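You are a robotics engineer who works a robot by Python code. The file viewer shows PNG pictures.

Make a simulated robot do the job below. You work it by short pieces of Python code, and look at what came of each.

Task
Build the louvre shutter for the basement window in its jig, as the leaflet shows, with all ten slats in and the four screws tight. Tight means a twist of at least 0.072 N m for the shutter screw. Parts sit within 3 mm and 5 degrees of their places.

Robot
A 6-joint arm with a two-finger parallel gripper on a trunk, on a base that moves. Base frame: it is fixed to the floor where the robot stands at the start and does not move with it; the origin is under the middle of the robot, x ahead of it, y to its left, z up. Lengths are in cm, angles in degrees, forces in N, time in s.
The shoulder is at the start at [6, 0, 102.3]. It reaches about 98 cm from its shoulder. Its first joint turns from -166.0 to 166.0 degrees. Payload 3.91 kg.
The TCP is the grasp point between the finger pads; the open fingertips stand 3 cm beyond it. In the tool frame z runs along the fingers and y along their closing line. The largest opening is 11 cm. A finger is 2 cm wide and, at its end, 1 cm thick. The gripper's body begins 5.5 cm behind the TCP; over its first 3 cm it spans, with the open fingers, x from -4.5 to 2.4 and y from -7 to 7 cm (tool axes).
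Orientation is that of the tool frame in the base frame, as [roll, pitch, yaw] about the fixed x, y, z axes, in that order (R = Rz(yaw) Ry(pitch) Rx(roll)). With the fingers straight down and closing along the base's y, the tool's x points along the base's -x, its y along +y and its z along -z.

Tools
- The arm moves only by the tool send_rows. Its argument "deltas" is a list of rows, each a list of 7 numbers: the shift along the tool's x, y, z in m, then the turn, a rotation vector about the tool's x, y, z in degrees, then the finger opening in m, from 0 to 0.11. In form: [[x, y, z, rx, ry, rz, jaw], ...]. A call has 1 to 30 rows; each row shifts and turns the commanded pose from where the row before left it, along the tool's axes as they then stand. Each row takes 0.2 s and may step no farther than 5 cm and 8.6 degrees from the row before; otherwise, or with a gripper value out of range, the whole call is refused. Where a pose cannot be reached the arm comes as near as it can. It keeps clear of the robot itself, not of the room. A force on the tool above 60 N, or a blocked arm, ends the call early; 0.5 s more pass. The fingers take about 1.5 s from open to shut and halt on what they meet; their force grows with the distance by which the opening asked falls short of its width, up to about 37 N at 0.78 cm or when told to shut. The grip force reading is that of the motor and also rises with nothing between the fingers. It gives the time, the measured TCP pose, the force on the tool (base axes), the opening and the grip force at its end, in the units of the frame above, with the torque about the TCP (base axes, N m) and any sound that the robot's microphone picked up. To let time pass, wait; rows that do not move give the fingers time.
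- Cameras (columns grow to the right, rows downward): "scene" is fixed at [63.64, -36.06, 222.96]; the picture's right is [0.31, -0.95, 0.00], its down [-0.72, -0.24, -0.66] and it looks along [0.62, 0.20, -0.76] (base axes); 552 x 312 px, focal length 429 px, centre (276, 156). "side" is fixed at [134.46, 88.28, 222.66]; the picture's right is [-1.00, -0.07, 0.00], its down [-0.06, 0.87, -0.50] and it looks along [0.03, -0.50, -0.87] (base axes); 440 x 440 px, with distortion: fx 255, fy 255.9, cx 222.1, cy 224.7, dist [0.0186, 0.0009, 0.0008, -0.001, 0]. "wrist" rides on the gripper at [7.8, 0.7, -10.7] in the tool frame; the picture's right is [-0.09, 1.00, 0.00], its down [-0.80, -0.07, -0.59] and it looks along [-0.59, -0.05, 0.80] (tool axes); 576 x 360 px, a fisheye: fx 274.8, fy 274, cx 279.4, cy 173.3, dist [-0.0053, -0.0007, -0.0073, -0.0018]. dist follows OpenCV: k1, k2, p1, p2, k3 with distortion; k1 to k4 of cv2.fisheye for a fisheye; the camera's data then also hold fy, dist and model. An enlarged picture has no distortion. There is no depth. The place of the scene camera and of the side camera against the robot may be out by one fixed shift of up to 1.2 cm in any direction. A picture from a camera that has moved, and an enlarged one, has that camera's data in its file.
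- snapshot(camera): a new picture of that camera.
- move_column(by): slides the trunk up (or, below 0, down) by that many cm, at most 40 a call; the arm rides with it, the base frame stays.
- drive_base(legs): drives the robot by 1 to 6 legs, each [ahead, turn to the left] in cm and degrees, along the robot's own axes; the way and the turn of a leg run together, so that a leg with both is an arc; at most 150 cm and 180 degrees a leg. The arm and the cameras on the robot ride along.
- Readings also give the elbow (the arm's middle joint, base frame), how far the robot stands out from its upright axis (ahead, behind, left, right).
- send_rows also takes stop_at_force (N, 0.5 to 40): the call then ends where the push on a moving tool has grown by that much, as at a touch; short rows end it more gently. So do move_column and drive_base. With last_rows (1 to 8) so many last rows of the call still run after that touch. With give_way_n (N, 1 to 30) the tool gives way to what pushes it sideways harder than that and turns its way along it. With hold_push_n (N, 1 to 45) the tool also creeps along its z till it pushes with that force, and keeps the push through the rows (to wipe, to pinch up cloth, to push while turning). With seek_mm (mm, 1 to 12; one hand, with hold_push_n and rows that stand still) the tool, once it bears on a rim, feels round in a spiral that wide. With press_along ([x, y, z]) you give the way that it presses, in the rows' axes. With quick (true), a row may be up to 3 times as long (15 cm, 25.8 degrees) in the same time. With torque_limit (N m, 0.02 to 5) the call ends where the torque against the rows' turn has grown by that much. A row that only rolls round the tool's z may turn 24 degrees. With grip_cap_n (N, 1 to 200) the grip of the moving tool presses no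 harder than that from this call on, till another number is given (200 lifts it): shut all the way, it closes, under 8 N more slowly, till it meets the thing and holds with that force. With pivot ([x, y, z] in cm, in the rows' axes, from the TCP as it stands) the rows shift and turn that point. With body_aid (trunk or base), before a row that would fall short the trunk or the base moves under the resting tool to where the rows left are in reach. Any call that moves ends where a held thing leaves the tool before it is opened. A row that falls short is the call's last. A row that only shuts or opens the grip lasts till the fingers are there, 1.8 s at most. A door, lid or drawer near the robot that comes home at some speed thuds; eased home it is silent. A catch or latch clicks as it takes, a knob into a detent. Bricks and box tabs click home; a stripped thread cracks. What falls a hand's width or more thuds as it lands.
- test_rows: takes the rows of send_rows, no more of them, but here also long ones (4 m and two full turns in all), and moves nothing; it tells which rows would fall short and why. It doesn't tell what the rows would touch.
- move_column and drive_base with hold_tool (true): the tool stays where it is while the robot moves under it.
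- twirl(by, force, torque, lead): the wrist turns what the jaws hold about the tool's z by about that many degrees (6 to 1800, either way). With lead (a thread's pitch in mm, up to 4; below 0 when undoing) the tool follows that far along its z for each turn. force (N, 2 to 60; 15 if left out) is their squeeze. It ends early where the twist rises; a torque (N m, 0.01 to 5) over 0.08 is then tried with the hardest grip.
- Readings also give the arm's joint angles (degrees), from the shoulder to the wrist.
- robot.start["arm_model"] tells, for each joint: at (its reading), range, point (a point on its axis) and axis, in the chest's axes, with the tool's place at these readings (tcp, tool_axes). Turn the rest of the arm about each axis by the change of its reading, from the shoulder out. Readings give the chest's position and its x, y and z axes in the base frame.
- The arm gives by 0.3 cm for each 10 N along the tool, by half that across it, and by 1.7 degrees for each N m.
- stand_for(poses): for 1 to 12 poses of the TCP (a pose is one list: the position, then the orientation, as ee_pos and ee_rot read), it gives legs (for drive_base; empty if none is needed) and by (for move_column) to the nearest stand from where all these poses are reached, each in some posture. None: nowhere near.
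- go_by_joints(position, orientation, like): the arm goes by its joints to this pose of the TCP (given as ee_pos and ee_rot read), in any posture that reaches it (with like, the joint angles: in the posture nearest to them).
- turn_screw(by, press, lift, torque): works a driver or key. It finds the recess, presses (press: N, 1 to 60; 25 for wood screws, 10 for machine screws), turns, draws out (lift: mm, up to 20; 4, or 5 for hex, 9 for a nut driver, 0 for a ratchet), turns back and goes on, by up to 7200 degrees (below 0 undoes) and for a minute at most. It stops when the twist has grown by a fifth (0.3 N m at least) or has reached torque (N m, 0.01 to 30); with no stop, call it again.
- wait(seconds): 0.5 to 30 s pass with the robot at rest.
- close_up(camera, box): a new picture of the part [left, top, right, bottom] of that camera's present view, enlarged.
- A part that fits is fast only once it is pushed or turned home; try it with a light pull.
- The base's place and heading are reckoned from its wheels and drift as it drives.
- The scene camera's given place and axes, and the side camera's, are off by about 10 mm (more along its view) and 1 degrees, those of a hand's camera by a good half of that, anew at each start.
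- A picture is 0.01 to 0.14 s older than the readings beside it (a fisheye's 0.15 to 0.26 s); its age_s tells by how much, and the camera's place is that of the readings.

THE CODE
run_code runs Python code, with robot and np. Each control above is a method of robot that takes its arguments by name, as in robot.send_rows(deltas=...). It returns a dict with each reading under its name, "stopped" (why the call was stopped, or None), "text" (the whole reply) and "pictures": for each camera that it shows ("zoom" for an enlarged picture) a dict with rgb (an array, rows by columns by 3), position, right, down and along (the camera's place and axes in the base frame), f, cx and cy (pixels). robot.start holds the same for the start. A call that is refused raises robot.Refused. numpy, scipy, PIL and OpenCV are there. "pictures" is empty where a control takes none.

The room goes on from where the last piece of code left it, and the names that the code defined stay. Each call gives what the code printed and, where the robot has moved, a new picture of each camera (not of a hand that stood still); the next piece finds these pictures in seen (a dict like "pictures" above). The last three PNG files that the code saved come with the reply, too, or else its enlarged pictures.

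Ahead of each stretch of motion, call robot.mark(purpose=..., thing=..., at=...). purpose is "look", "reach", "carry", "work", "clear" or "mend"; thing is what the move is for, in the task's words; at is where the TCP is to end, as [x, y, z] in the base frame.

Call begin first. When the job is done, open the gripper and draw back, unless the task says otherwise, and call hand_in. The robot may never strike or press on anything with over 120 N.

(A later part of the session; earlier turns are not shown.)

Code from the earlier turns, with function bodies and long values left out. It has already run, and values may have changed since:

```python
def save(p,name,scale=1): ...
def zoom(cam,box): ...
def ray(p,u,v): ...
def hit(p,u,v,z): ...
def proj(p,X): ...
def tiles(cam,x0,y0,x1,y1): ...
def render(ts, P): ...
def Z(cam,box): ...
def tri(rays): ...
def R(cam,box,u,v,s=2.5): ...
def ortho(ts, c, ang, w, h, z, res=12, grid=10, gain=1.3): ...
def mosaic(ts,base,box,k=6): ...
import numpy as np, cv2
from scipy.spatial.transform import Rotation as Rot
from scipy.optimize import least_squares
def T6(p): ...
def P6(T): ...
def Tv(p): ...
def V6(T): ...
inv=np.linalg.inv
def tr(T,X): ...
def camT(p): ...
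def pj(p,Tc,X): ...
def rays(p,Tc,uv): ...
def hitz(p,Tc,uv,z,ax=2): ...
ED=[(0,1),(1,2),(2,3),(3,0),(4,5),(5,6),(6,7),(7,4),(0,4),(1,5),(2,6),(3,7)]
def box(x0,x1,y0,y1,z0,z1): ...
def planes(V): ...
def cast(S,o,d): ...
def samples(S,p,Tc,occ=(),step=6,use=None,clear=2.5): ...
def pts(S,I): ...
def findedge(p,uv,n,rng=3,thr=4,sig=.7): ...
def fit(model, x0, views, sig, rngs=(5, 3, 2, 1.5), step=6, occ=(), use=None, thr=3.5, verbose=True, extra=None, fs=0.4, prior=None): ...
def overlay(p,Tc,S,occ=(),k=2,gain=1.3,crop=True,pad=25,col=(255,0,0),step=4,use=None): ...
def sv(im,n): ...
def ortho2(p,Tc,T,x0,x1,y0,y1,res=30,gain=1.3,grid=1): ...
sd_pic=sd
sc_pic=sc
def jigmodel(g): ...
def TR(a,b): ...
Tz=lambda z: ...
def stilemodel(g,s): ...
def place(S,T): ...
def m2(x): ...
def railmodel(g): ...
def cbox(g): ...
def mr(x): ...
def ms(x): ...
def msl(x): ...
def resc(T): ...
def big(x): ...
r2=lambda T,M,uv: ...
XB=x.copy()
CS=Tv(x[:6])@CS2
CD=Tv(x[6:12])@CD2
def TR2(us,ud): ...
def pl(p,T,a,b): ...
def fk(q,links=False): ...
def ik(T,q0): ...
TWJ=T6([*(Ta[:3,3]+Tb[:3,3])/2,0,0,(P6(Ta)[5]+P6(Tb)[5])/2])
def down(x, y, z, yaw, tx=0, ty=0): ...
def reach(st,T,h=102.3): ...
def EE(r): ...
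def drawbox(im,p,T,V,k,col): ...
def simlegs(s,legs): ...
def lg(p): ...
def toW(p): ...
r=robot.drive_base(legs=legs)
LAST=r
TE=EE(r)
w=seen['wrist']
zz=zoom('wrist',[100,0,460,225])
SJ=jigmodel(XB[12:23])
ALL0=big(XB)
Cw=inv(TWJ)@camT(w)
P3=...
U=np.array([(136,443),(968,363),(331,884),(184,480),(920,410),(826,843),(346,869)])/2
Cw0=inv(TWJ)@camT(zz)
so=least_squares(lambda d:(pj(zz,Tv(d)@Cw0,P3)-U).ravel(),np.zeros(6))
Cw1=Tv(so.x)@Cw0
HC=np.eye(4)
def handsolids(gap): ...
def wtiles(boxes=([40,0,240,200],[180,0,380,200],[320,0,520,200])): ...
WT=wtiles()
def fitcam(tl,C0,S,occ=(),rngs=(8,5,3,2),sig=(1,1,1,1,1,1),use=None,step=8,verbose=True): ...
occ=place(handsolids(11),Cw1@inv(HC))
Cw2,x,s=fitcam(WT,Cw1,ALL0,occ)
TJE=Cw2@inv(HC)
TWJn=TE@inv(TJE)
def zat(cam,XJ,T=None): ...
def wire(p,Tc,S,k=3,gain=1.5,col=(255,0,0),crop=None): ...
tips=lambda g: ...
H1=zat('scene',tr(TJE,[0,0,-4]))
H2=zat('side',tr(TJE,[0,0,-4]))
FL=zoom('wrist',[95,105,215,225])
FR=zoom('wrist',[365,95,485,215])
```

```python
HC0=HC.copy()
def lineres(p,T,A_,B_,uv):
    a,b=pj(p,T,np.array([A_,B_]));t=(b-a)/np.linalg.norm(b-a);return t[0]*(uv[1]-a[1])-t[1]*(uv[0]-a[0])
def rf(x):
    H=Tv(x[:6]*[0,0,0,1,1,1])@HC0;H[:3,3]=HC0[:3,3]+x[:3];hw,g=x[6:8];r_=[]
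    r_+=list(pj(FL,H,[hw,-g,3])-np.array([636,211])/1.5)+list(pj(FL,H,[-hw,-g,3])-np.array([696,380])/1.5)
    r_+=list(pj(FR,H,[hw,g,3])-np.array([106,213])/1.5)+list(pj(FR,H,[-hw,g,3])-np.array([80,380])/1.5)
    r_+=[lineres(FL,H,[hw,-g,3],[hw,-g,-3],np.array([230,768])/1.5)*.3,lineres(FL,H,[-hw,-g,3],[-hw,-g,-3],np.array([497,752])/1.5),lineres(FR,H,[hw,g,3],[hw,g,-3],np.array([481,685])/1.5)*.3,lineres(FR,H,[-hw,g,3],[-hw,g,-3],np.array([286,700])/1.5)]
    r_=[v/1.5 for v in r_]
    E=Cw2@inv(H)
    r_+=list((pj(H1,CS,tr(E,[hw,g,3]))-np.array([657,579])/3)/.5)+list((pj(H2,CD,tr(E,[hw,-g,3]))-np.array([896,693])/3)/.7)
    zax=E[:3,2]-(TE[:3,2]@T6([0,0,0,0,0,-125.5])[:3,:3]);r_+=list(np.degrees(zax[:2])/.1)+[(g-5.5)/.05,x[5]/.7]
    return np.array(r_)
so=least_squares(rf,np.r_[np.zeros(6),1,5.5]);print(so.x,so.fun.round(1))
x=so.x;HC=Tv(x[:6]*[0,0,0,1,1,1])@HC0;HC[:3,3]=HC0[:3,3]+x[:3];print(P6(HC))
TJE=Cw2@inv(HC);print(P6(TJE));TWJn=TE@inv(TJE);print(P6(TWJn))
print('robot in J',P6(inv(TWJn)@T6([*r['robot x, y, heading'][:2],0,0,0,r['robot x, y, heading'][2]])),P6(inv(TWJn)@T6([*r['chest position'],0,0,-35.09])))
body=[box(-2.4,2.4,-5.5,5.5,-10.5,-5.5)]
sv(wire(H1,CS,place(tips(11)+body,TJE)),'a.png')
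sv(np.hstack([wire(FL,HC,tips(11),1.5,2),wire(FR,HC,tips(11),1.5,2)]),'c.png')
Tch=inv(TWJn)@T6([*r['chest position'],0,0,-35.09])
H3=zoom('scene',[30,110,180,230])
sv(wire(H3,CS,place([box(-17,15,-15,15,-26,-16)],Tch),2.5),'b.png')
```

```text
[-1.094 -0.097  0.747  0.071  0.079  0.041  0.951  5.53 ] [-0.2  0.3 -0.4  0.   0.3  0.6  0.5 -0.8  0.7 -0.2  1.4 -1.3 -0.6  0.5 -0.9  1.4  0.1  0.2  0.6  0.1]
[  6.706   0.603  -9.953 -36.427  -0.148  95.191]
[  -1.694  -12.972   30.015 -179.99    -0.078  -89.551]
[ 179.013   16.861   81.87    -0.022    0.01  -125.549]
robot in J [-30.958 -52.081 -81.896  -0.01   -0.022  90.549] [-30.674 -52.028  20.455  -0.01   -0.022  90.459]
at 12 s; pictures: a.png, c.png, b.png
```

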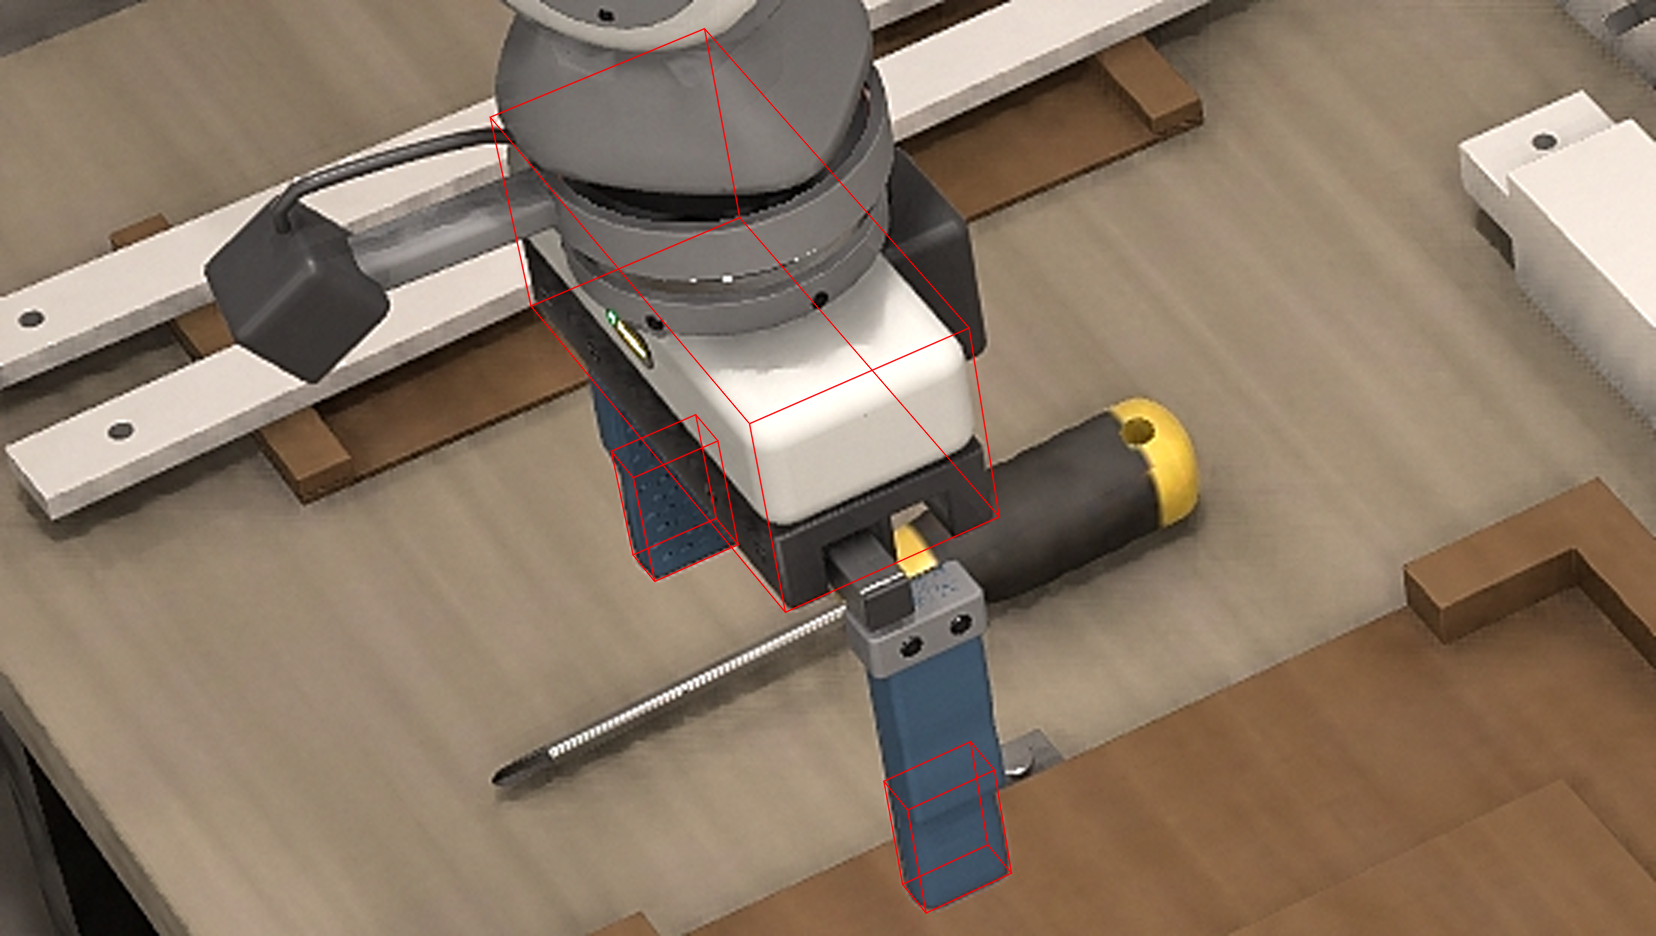

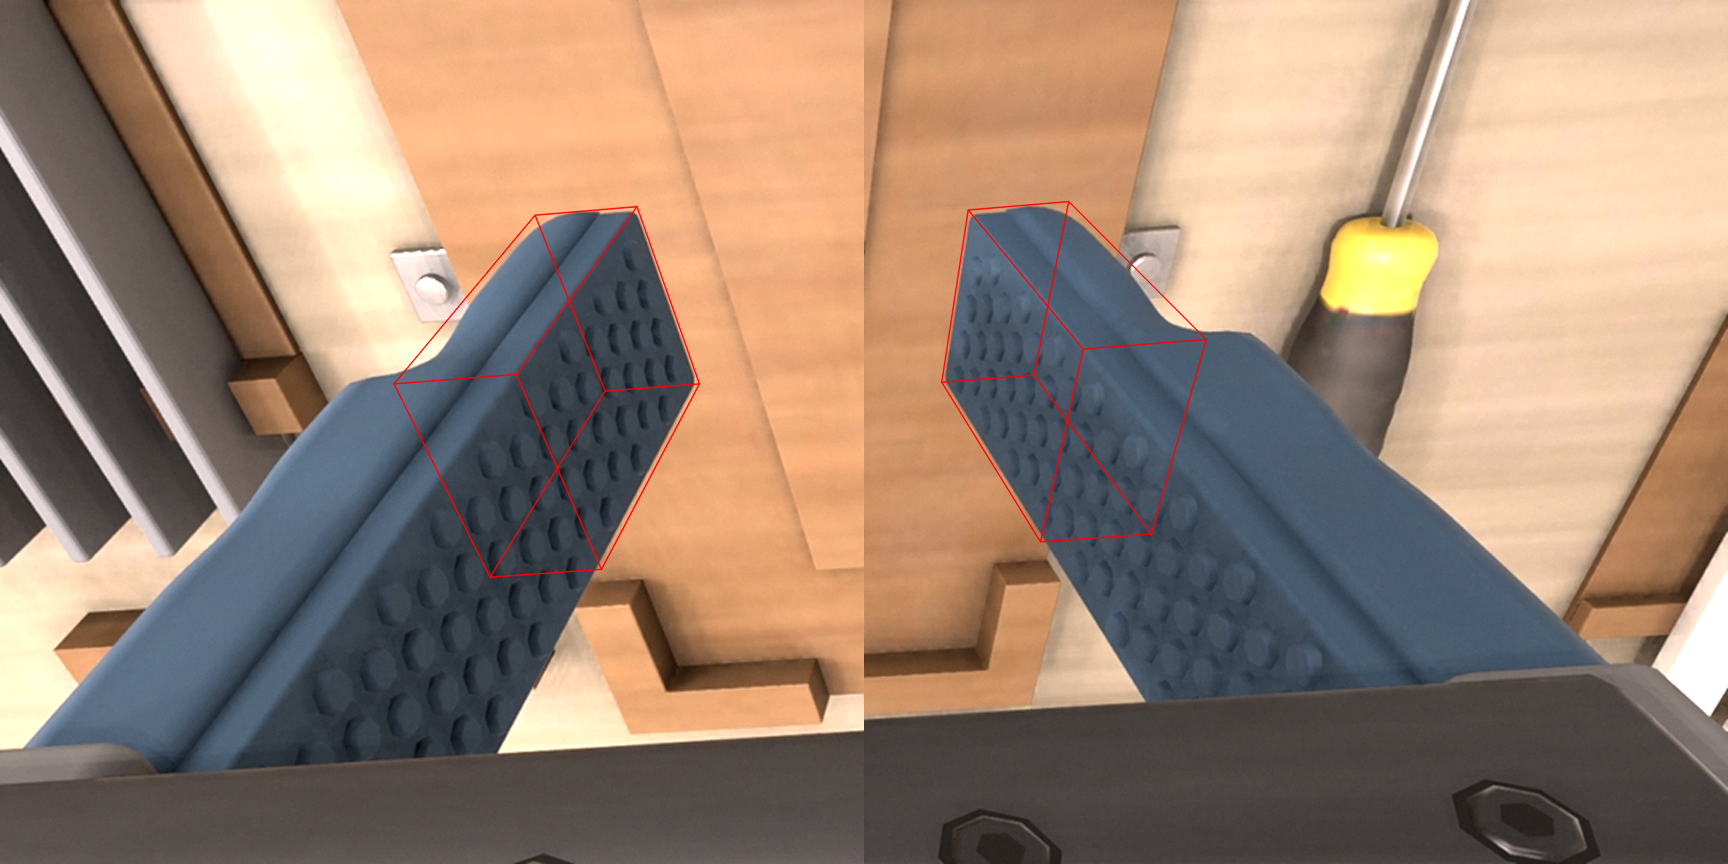

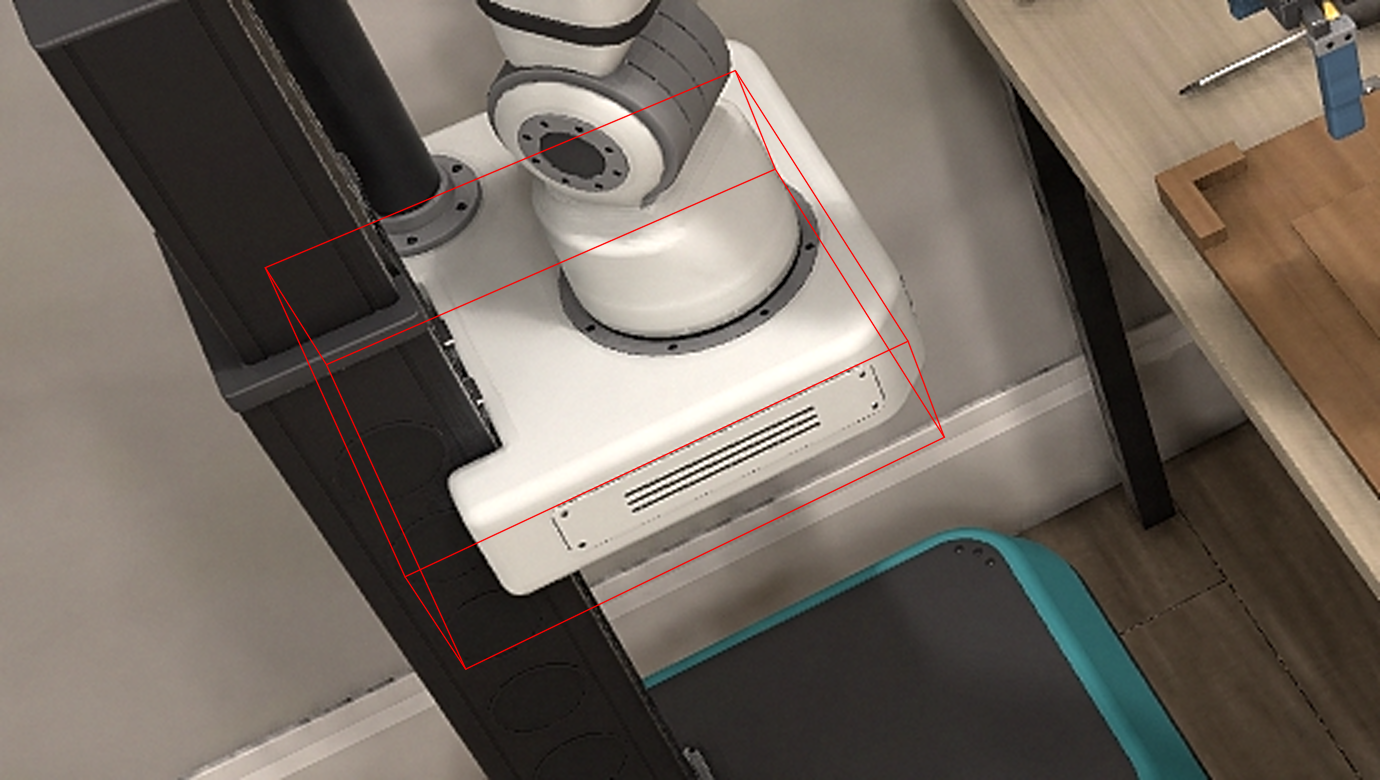

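```python
lib2=r'''
from scipy.spatial.transform import Slerp
class St: pass
def EE(r): return T6(np.r_[r['ee_pos'],r['ee_rot']])
def here(): return inv(G.TWJ)@EE(G.r)
def toW(p): return [round(float(v),1) for v in tr(G.TWJ,np.asarray(p,float)[:3] if np.ndim(p)==1 else np.asarray(p)[:3,3])]
def mark(pu,th,T): robot.mark(purpose=pu,thing=th,at=toW(T))
def rep(r):
    G.r=r;G.log.append({k:v for k,v in r.items() if k not in('pictures',)})
    ex={k:v for k,v in r.items() if k not in('text','pictures','t','ee_pos','ee_rot','contact_force','wrist_torque','finger_gap','finger_force','joint angles','elbow','trunk travel left (down, up)','robot x, y, heading','stands out','chest position','chest axes') and v is not None}
    Rj=G.TWJ[:3,:3]
    print('t',r['t'],'J',P6(here()).round(2),'F',(np.array(r['contact_force'])@Rj).round(1),'M',(np.array(r['wrist_torque'])@Rj).round(2),'gap',r['finger_gap'],r['finger_force'],'q',[round(a) for a in r['joint angles']],'cz',r['chest position'][2],ex)
    return r
def plan(wps,T0=None,jaw0=None,win=2.0):
    # wps: (T, jaw cm or None, cm per row, deg per row); smooth flowing path
    T0=here() if T0 is None else T0;j=G.jaw if jaw0 is None else jaw0
    Ts=[T0];js=[j];ts=[0.]
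    for w in wps:
        T,jw=w[0],w[1];v=w[2] if len(w)>2 else 3.5;om=w[3] if len(w)>3 else 7
        D=V6(inv(Ts[-1])@T);ts.append(ts[-1]+max(np.linalg.norm(D[:3])/v,np.linalg.norm(D[3:])/om,.3));Ts.append(T);js.append(js[-1] if jw is None else jw)
    ts=np.array(ts);n=int(np.ceil(ts[-1]+win-1e-6));sc=(ts[-1]+win)/n
    sl=Slerp(ts,Rot.from_matrix([T[:3,:3] for T in Ts]));Pp=np.array([T[:3,3] for T in Ts]);out=[]
    for i in range(1,n+1):
        tt=np.clip(i*sc-np.linspace(0,win,15),0,ts[-1]);T=np.eye(4)
        T[:3,3]=[np.interp(tt,ts,Pp[:,c]).mean() for c in range(3)];T[:3,:3]=sl(tt).mean().as_matrix()
        out.append((T,float(np.interp(tt,ts,js).mean())))
    return T0,out
def torows(T0,seq):
    rows=[];Tp=T0
    for T,j in seq:
        D=V6(inv(Tp)@T);rows.append([*(np.round(D[:3]/100,6).tolist()),*(np.round(D[3:],4).tolist()),round(float(np.clip(j,0,11))/100,5)]);Tp=T
    return rows
def send(rows,**kw):
    for i in range(0,len(rows),30):
        r=rep(robot.send_rows(deltas=rows[i:i+30],**kw));G.jaw=rows[min(i+29,len(rows)-1)][6]*100
        if r['stopped']: break
    return r
def go(wps,T0=None,win=2.0,pre=(),post=(),test=False,**kw):
    T0,seq=plan(wps,T0,win=win);rows=list(pre)+torows(T0,seq)+list(post)
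    if test:
        print(len(rows),'rows;',robot.test_rows(deltas=rows[:30])['text']);return seq
    return send(rows,**kw)
def still(j,n=1): return [[0,0,0,0,0,0,j/100]]*n
def sh(T,x=0,y=0,z=0):
    T=T.copy();T[:3,3]+=[x,y,z];return T
def scenery(skip=()):
    S=list(SJ)
    for k,(m,T) in G.parts.items():
        if k not in skip and T is not None: S+=place(m,T)
    return S
def wreg(held=None,skip=(),boxes=([40,20,240,220],[180,10,380,210],[320,10,520,210]),show=None,rngs=(10,6,3,2),upd=True):
    tl=wtiles(boxes);E0=here();occ=place(handsolids(G.r['finger_gap']),E0)
    if held is not None: occ+=place(G.parts[held][0],E0@G.grip);skip=tuple(skip)+(held,)
    S=scenery(skip);C,x,s=fitcam(tl,E0@HC,S,occ,rngs=rngs,sig=(.5,.5,.5,.4,.4,.4),step=10)
    E=C@inv(HC);print('  wreg shift',(E[:3,3]-E0[:3,3]).round(3),'turn',V6(E@inv(E0))[3:].round(2),'sd',s.round(3),'->',P6(E).round(2))
    G.regs.append((EE(G.r),C,G.stand,G.r['joint angles']));G.tl=tl;G.C=C
    if show: sv(np.hstack([overlay(t,C,S,occ,k=1,crop=False,step=8) for t in tl]),show)
    if upd: G.TWJ=EE(G.r)@inv(E)
    return E
'''
open('lib2.py','w').write(lib2);exec(lib2)
G=St();G.r=LAST;G.TWJ=TWJn.copy();G.jaw=11;G.log=[];G.regs=[(TE,Cw2,0,LAST['joint angles'])];G.stand=1
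gs=np.array([20,4,4,3.2,1.6,1.4,15.16,19.25,-11.62,2.8,.92,1.0,45,.6]);gr=np.array([10.95,13.56,2,3.8,1.45,3.0]);gp=np.array([20,1.275,.78]);gl=np.array([11.87,.27,3.27])
x=XB
G.parts={'A':(stilemodel(gs,1),T6([x[37],x[38],.03,0,0,x[39]])),'B':(stilemodel(gs,-1),T6([x[40],x[41],.03,0,0,x[42]])),
 'r1':(railmodel(gr),T6([x[49],x[50],.07,0,0,x[51]])),'r2':(railmodel(gr),T6([x[52],x[53],.07,0,0,x[54]])),
 'p1':(cbox(gp),T6([x[59],x[60],.86,0,0,x[61]])),'p2':(cbox(gp),T6([x[62],x[63],.86,0,0,x[64]]))}
for j in range(10): G.parts['s%d'%j]=(cbox(gl),T6([x[69]+2.8*j,x[70],.5,0,0,90.01]))
GA=G.parts['A'][1]@down(0,2,4.0,180)
mark('reach','stile',GA)
r=rep(robot.drive_base(legs=[[13.3,0]]))
E=wreg(show='a.png')
Tch=inv(G.TWJ)@T6([*r['chest position'],0,0,r['robot x, y, heading'][2]]);print('chest',P6(Tch))
go([(sh(GA,z=12),6.2),(sh(GA,z=6),6.2,2.5)],test=True);
GB=G.parts['B'][1]@down(0,-2,4.0,180)
print(reach(P6(Tch)[[0,1,5]],GB),reach(P6(Tch)[[0,1,5]],sh(GB,z=5)))
```

```text
t 13.8 J [  -1.53    0.25   30.12 -179.89    0.12  -89.85] F [-0.5  0.3  0.3] M [-0.03  0.03 -0.01] gap 10.99 0.1 q [42, 6, 0, 104, 0, 70, -42] cz 102.34 {}
  (samples, inliers, med): [(722, 686, 0.15), (132, 107, 0.15), (424, 396, 0.16)]
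  wreg shift [ 0.1   -0.207 -0.06 ] turn [-0.19  0.09 -0.01] sd [0.008 0.009 0.005 0.011 0.006 0.006] -> [  -1.43    0.04   30.06 -179.98   -0.07  -89.86]
chest [-30.583 -38.674  20.563   0.077   0.168  90.041]
18 rows; every row is in reach
(array([ 1., 71.,  0., 33.,  0., 76., 88.]), np.float64(0.0), np.float64(76.0)) (array([ 1., 69.,  0., 29.,  0., 82., 88.]), np.float64(0.0), np.float64(76.5))
at 14 s; pictures: scene, wrist, side, a.png
```

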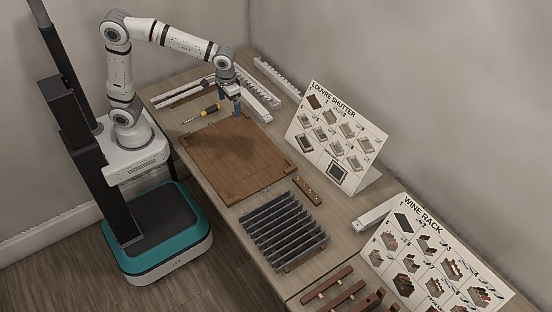

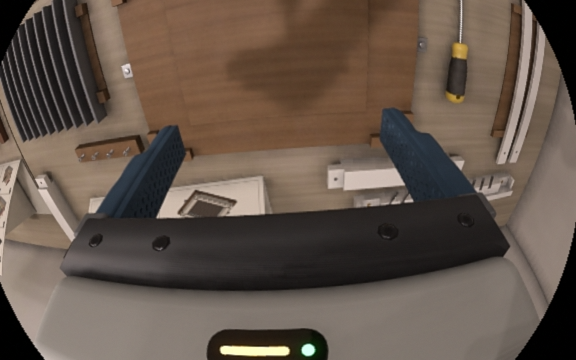

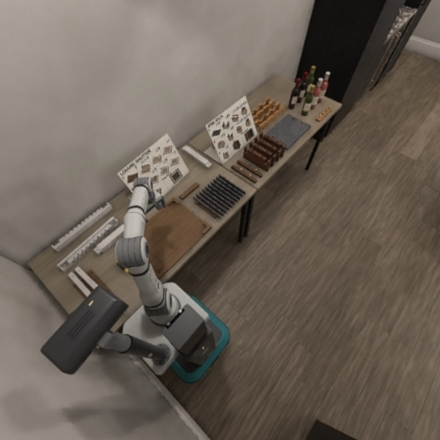

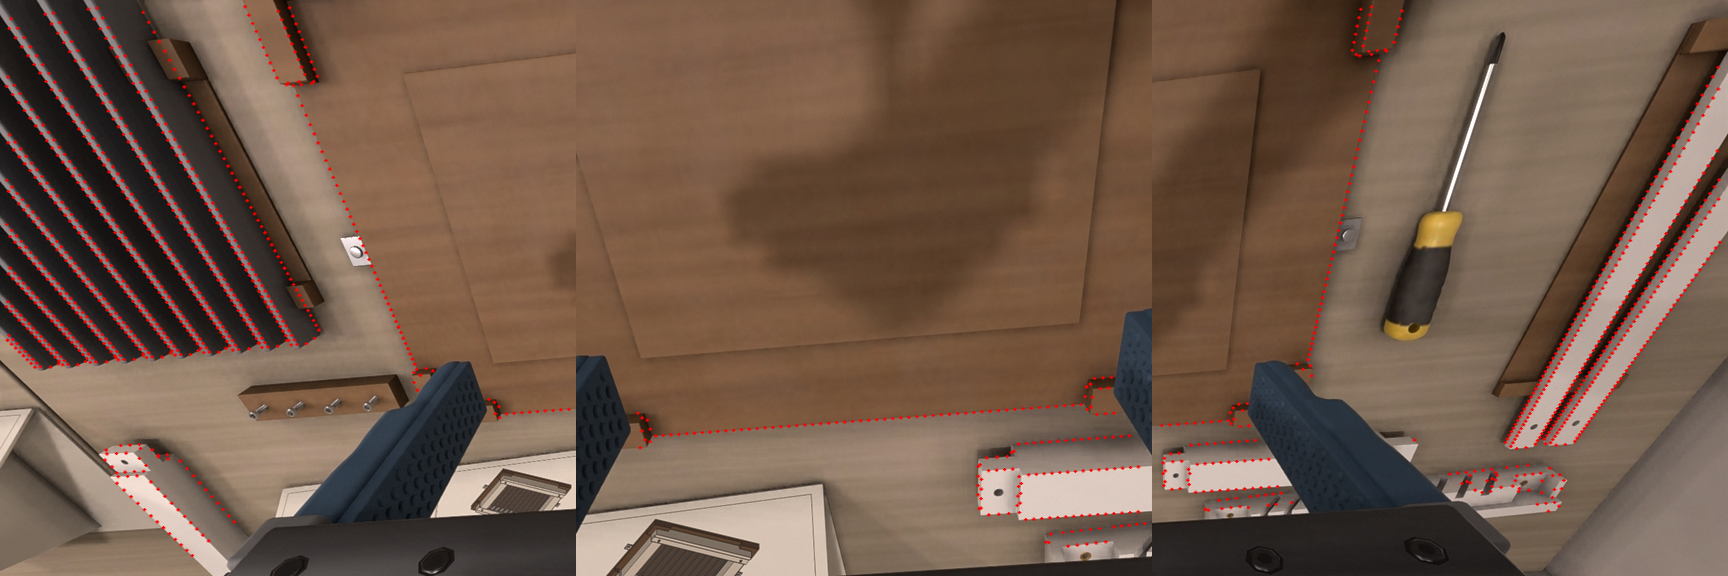

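```python
go([(sh(GA,z=12),6.2),(sh(GA,z=5.5),6.2,2.5)])
print('target',P6(sh(GA,z=5.5)))
E=wreg(show='a.png')
```

```text
t 18.0 J [ -33.86   30.32    9.55 -179.94   -0.09 -176.16] F [-0.1  0.1  0.6] M [ 0.04  0.   -0.02] gap 6.24 0.1 q [-3, 43, 0, 80, 0, 57, 89] cz 102.34 {"joints allow a turn about the tool's z of": [80.0, -260.0]}
target [ -33.738   30.273    9.53  -180.       0.    -176.121]
  (samples, inliers, med): [(152, 84, 0.59), (326, 268, 0.27), (213, 176, 0.1)]
  wreg shift [-0.073  0.193 -0.081] turn [-0.07 -0.07 -0.  ] sd [0.005 0.008 0.004 0.025 0.015 0.01 ] -> [ -33.93   30.51    9.47 -179.87   -0.02 -176.16]
at 18 s; pictures: scene, wrist, side, a.png
```

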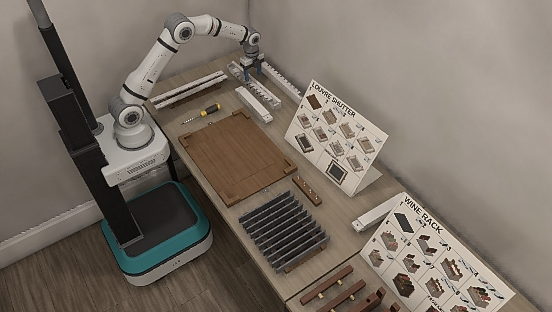

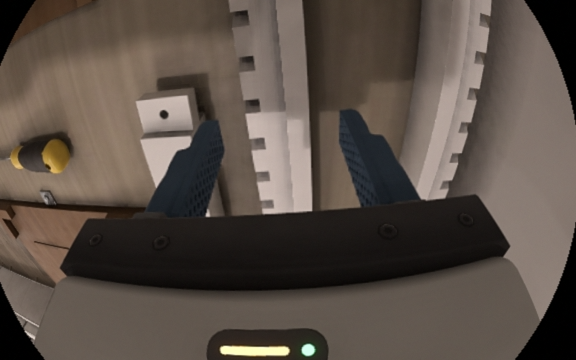

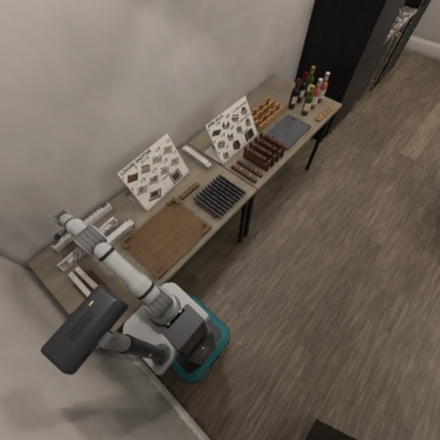

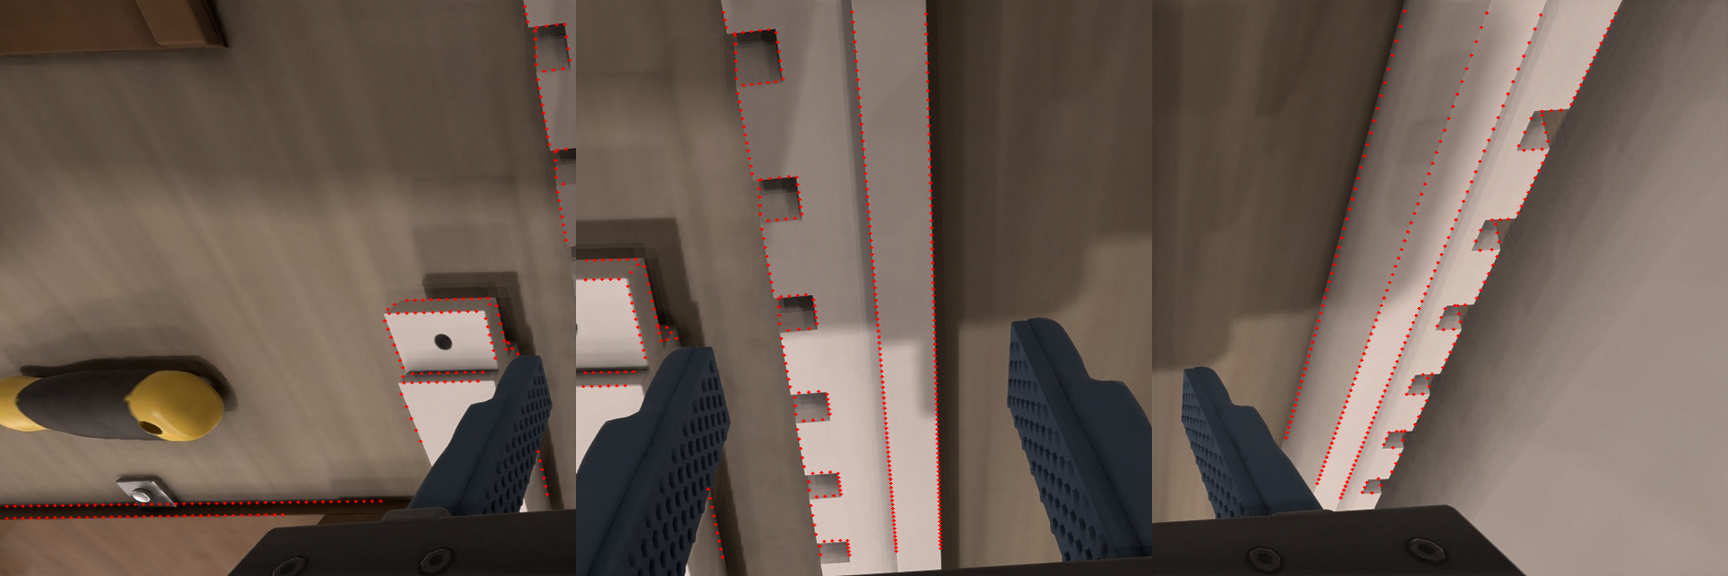

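```python
C=G.C;TA=G.parts['A'][1];TB=G.parts['B'][1];occ=place(handsolids(6.24),here())
xx,s=fit(lambda x:place(stilemodel(x[:14],1),TA)+place(stilemodel(x[:14],-1),TB),np.r_[gs,np.zeros(6)],[(t,lambda x:C@Tv(x[14:])) for t in G.tl],[0,.05,.05,0,0,.05,0,0,0,0,.1,.05,1,0]+[.1]*6,rngs=(3,2),occ=occ,thr=2)
print(xx,s)
go([(GA,6.2,1.6)],post=still(0))
E1=here()
E=wreg(skip=('A',))
def fitpart(name,T0,views,sig=(.3,.3,.3,1,1,1),occ=None,rngs=(5,3,2,1.5),step=5,show=None,k=2,thr=2.5):
    m=G.parts[name][0]
    if occ is None: occ=scenery((name,))+place(handsolids(G.r['finger_gap']),here())
    x,s=fit(lambda x:place(m,T0@Tv(x)),np.zeros(6),views,sig,rngs=rngs,occ=occ,step=step,thr=thr)
    T=T0@Tv(x);print('  part',name,'d',x.round(3),'sd',s.round(3),'->',P6(T).round(3))
    if show:
        ims=[overlay(p,Tc,place(m,T),occ,k=k,crop=False,step=6) for p,Tc in views];h=min(i.shape[0] for i in ims)
        ims=[cv2.resize(i,(int(i.shape[1]*h/i.shape[0]),h),interpolation=cv2.INTER_AREA) for i in ims]
        rows_=[np.hstack(ims[i:i+2]) for i in range(0,len(ims),2)];w=max(r_.shape[1] for r_ in rows_)
        sv(np.vstack([np.pad(r_,((0,0),(0,w-r_.shape[1]),(0,0))) for r_ in rows_]),show)
    return T
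def fviews(ptsJ,cams=('scene','side')):
    return [(zat(c,X),CS if c=='scene' else CD) for c in cams for X in ptsJ]
TAg=fitpart('A',TA,fviews([tr(TA,[-11,2,2]),tr(TA,[11,2,2])]),show='a.png',k=1.5)
G.grip=inv(E)@TAg;print('grip',P6(G.grip))
```

```text
(samples, inliers, med): [(55, 53, 0.08), (350, 346, 0.07), (351, 289, 0.08)]
[ 20.      4.003   3.978   3.2     1.6     1.406  15.16   19.25  -11.62    2.8     0.941   1.001  44.515   0.6    -0.062  -0.032   0.048   0.044   0.18
   0.13 ] [0.    0.002 0.005 0.    0.    0.002 0.    0.    0.    0.    0.003 0.002 0.385 0.    0.009 0.006 0.005 0.02  0.023 0.016]
t 20.9 J [ -33.63   30.17    3.96 -179.77   -0.02 -176.16] F [ 0.3 -0.9  1.2] M [ 0.03 -0.02 -0.01] gap 3.99 36.5 q [-3, 47, 0, 82, 0, 51, 89] cz 102.34 {"joints allow a turn about the tool's z of": [80.0, -260.0]}
  (samples, inliers, med): [(81, 73, 0.33), (20, 13, 0.15), (220, 186, 0.08)]
  wreg shift [-0.114  0.116  0.091] turn [-0.02  0.04  0.03] sd [0.008 0.006 0.004 0.027 0.023 0.012] -> [ -33.74   30.28    4.05 -179.75   -0.06 -176.13]
  (samples, inliers, med): [(270, 209, 0.09), (293, 213, 0.1), (449, 262, 0.18), (429, 235, 0.19)]
  part A d [ 0.025  0.015  0.012  0.076 -0.021  0.022] sd [0.006 0.008 0.009 0.139 0.025 0.02 ] -> [-33.579  28.295   0.042   0.076  -0.021   3.901]
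grip [  -0.031   -1.976    4.012 -179.676    0.078  179.97 ]
at 21 s; pictures: scene, wrist, side, a.png
```

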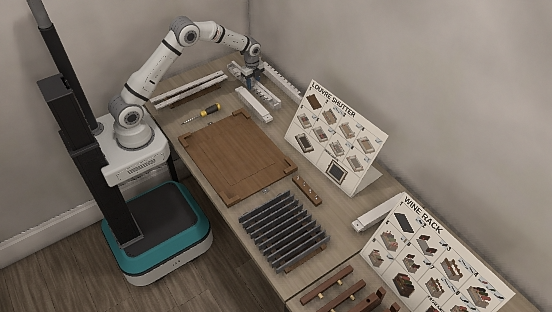

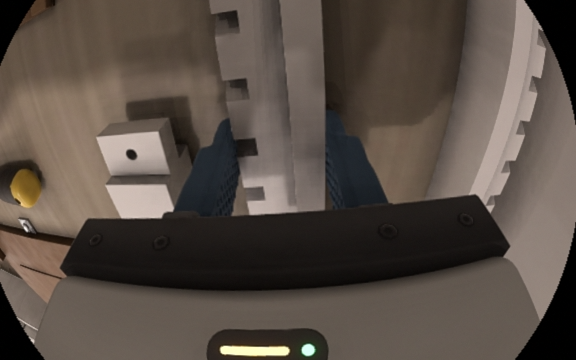

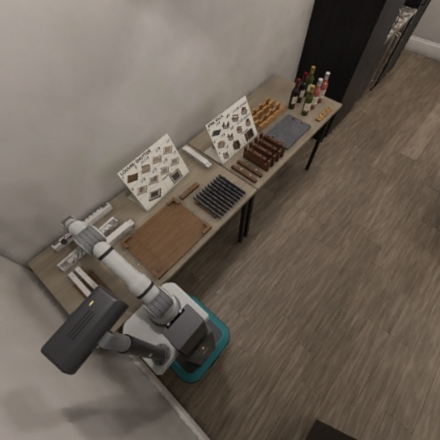

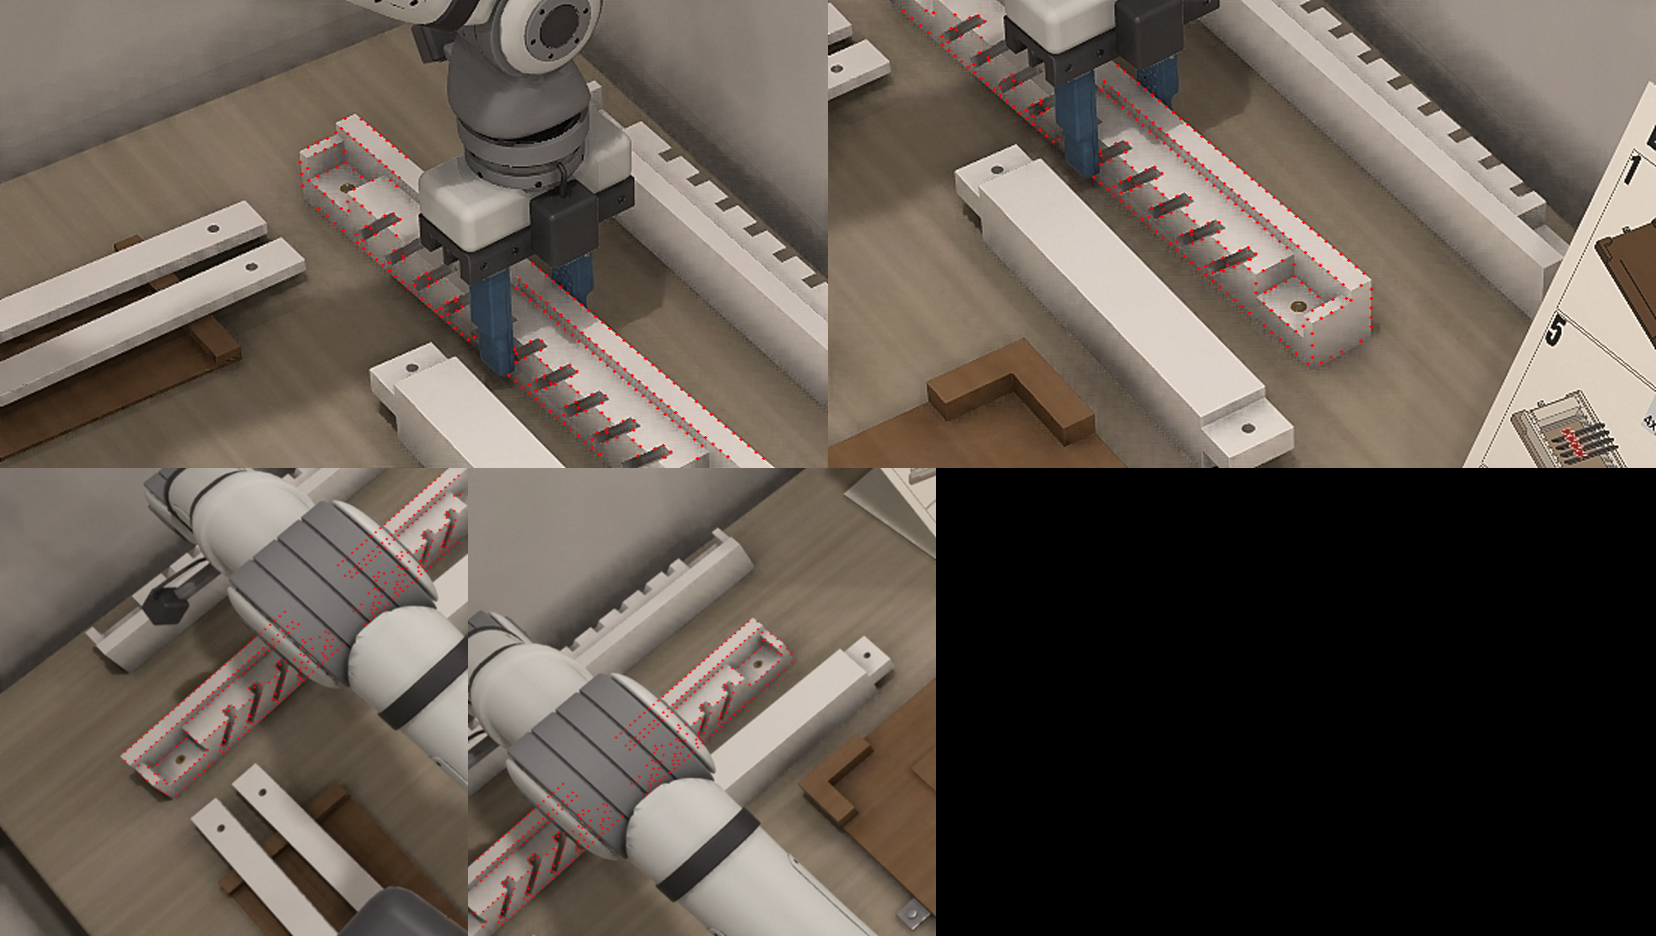

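```python
gs[10]=.94;G.parts['A']=(stilemodel(gs,1),TAg);G.parts['B']=(stilemodel(gs,-1),TB)
ZJ=1.09
PA=T6([0,11.01,ZJ,0,0,0]);GAp=PA@inv(G.grip)
mark('carry','stile',GAp)
E0=here()
go([(sh(E0,z=7.5),0,2.2),(T6([-20,14.5,7.5,0,0,1.5])@inv(G.grip),0,3),(sh(GAp,z=5),0,3),(sh(GAp,z=2.2),0,1.3)])
E=wreg(held='A')
Tn=fitpart('A',E@G.grip,fviews([[-13,13,5],[13,13,5]]),sig=(.3,.3,.3,.3,1,1),show='a.png',k=1.5)
print('grip',P6(inv(E)@Tn))
```

```text
t 25.5 J [   0.09   13.15    7.2   179.85    0.06 -179.93] F [ 0.5 -0.3 -1.8] M [ 0.01  0.01 -0.01] gap 3.99 36.9 q [34, 35, 0, 100, 0, 45, 56] cz 102.34 {"joints allow a turn about the tool's z of": [110.0, -220.0]}
  (samples, inliers, med): [(52, 52, 0.02), (36, 36, 0.26), (108, 95, 0.15)]
  wreg shift [ 0.082 -0.129 -0.029] turn [0.   0.12 0.05] sd [0.017 0.017 0.013 0.053 0.049 0.036] -> [   0.17   13.02    7.17  179.85   -0.06 -179.88]
  (samples, inliers, med): [(214, 196, 0.24), (305, 270, 0.23), (383, 194, 0.43), (375, 231, 0.32)]
  part A d [-0.08  -0.098  0.018 -1.38   0.053 -0.061] sd [0.006 0.007 0.01  0.12  0.026 0.017] -> [ 0.119 10.959  3.168 -0.905  0.032  0.087]
grip [   0.049   -2.074    3.995  178.944    0.025 -179.968]
at 26 s; pictures: scene, wrist, side, a.png
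```

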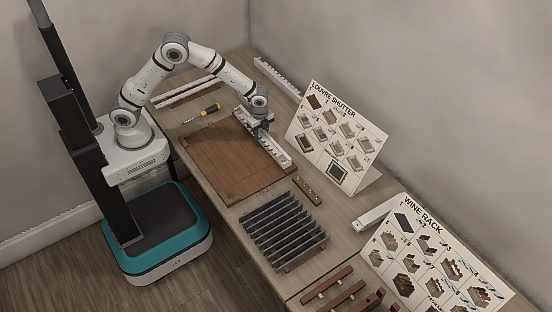

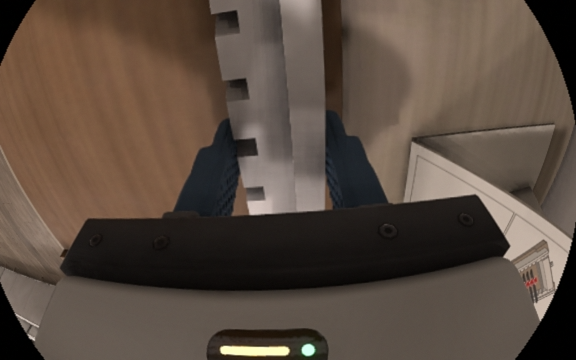

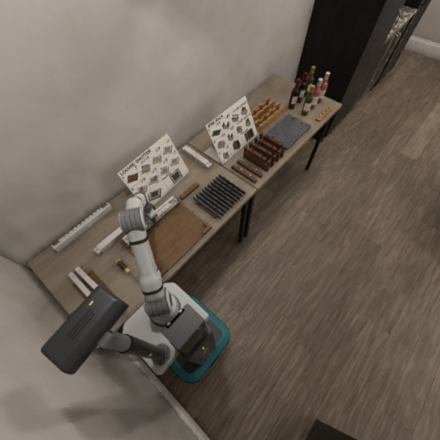

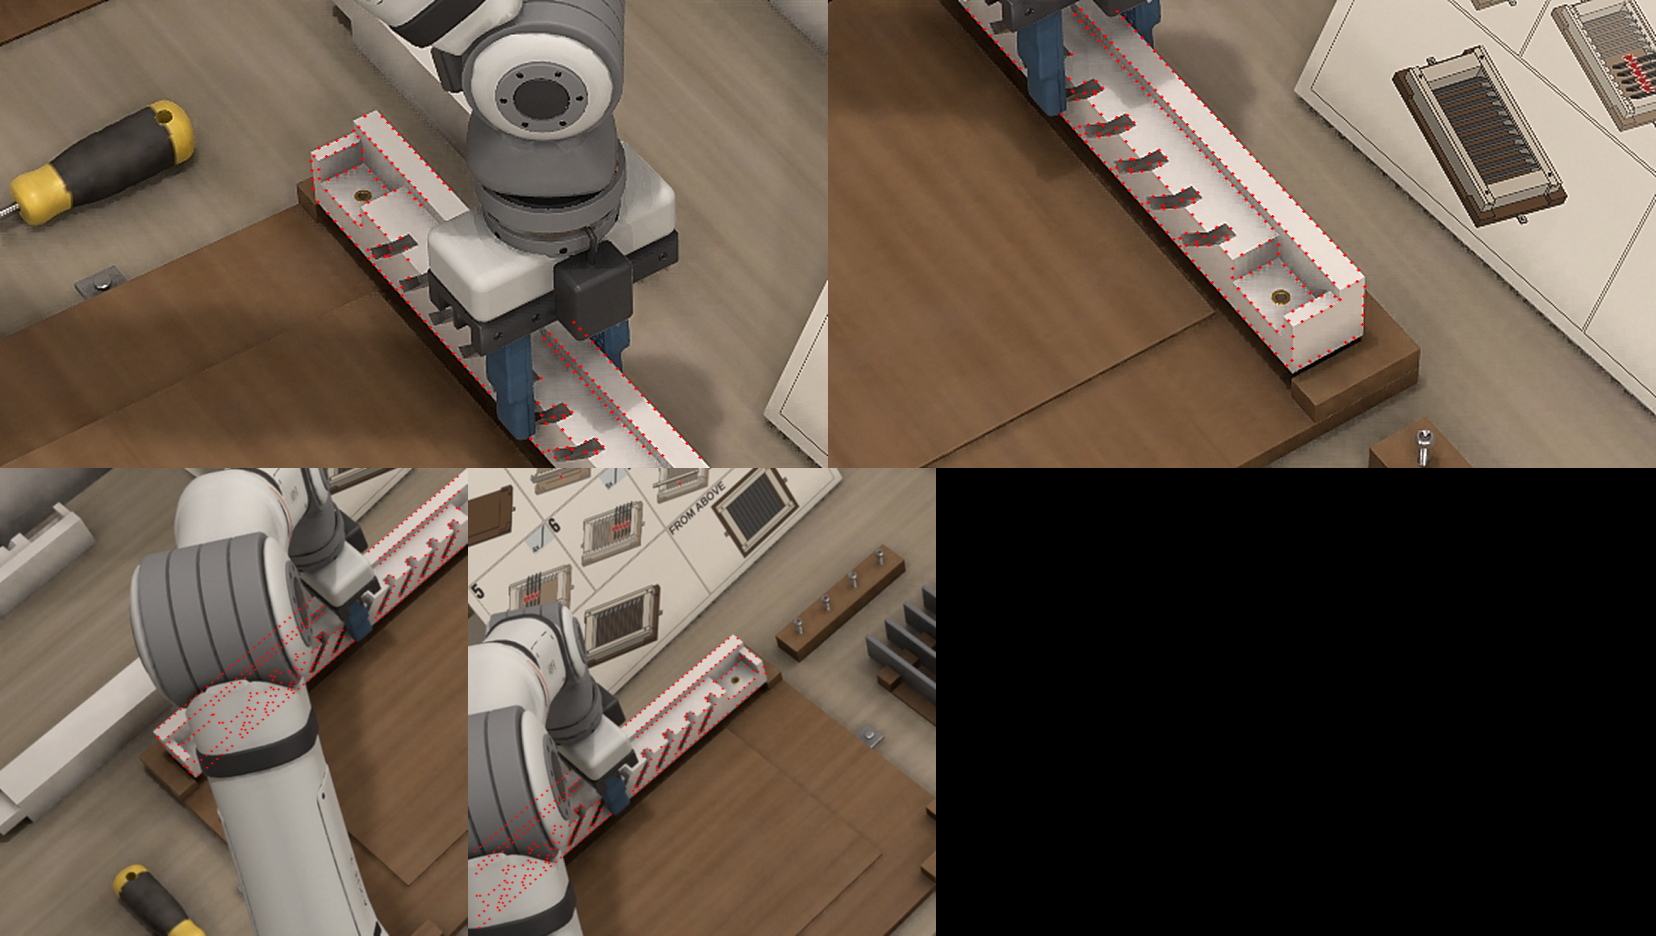

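```python
vs=fviews([[-13,13,5],[13,13,5]])
Tn=fitpart('A',E@G.grip@Tv([0,0,0,-.3,0,0]),vs,sig=(.3,.3,.3,0,1,1))
Tn_s=fitpart('A',Tn,vs[:2],sig=(.3,.3,0,0,0,1));Tn_d=fitpart('A',Tn,vs[2:],sig=(.3,.3,0,0,0,1))
G.grip=inv(E)@Tn;GAp=PA@inv(G.grip);print(P6(GAp))
r=go([(sh(GAp,z=1.7),0,.5,1),(sh(GAp,z=-.15),0,.4)],win=1,stop_at_force=6)
```

```text
(samples, inliers, med): [(215, 166, 0.12), (307, 233, 0.13), (384, 195, 0.46), (378, 201, 0.22)]
  part A d [-0.077 -0.046  0.003  0.     0.042 -0.085] sd [0.006 0.005 0.009 0.    0.024 0.016] -> [ 0.123 11.011  3.154  0.175  0.021  0.063]
  (samples, inliers, med): [(216, 167, 0.15), (307, 232, 0.12)]
  part A d [ 0.005 -0.005  0.     0.     0.    -0.005] sd [0.005 0.003 0.    0.    0.    0.012] -> [ 0.128 11.006  3.154  0.175  0.021  0.058]
  (samples, inliers, med): [(384, 189, 0.31), (378, 202, 0.2)]
  part A d [-0.002  0.024  0.     0.     0.    -0.014] sd [0.008 0.005 0.    0.    0.    0.023] -> [ 0.121 11.034  3.154  0.175  0.021  0.049]
[   0.046   13.034    5.098 -179.976   -0.036 -179.945]
t 27.7 J [  -0.     13.11    5.22 -179.65   -0.26 -179.98] F [ 0.  -1.4 -0.9] M [-0.01 -0.23 -0.05] gap 3.99 36.8 q [34, 37, 0, 100, 0, 43, 56] cz 102.33 {'stopped': "stopped in row 7: the force on the tool changed by as much as was asked; the commanded pose now lies on the row's line, as far along as the tool got", "joints allow a turn about the tool's z of": [110.0, -220.0], 'stopped in row 7': "the force on the tool changed by as much as was asked; the commanded pose now lies on the row's line, as far along as the tool got"}
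at 28 s; pictures: scene, wrist, side, 128_zoom.png, 129_zoom.png, 130_zoom.png
```

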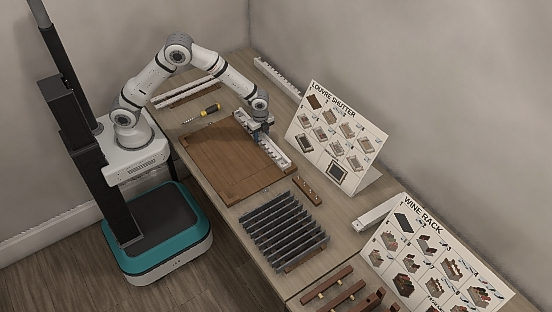

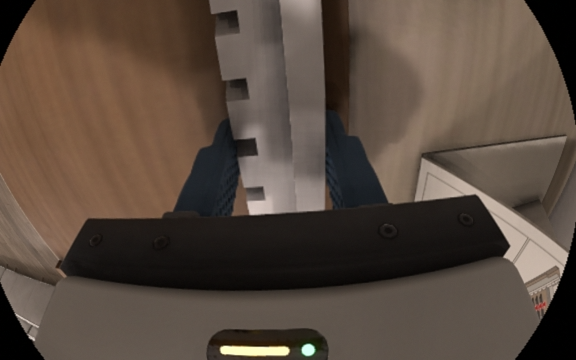

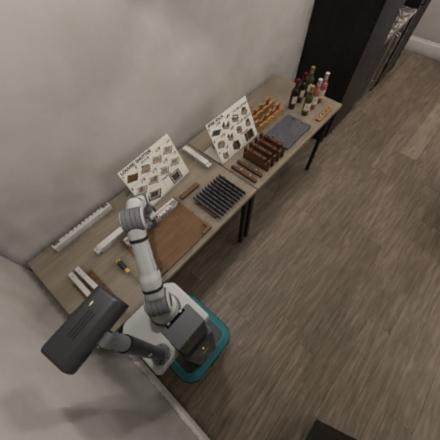

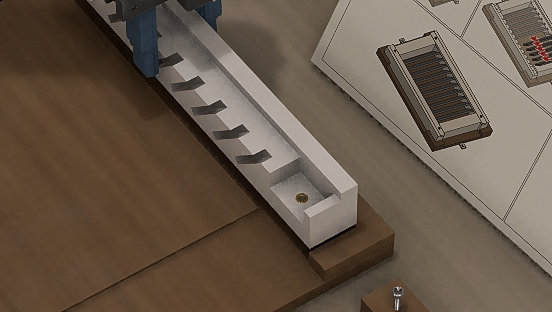

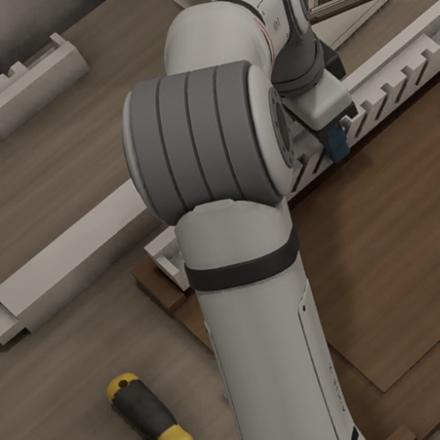

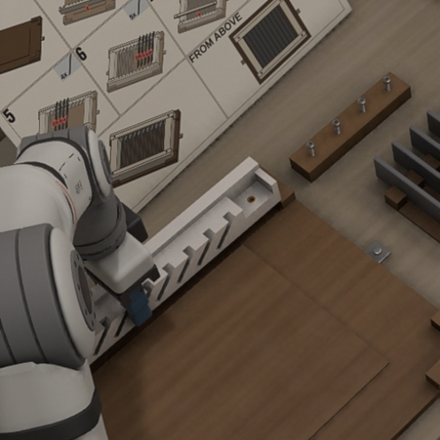

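```python
Tn=fitpart('A',here()@G.grip,fviews([[-13,13,4],[13,13,4]]),sig=(.3,.3,.3,0,1,1),show='a.png',k=1)
```

```text
(samples, inliers, med): [(204, 188, 0.14), (300, 271, 0.13), (371, 186, 0.41), (372, 229, 0.16)]
  part A d [ 0.059 -0.03   0.075  0.    -0.228  0.064] sd [0.006 0.005 0.01  0.    0.027 0.017] -> [-0.004 11.03   1.297 -0.325 -0.008  0.027]
at 28 s; pictures: a.png
```

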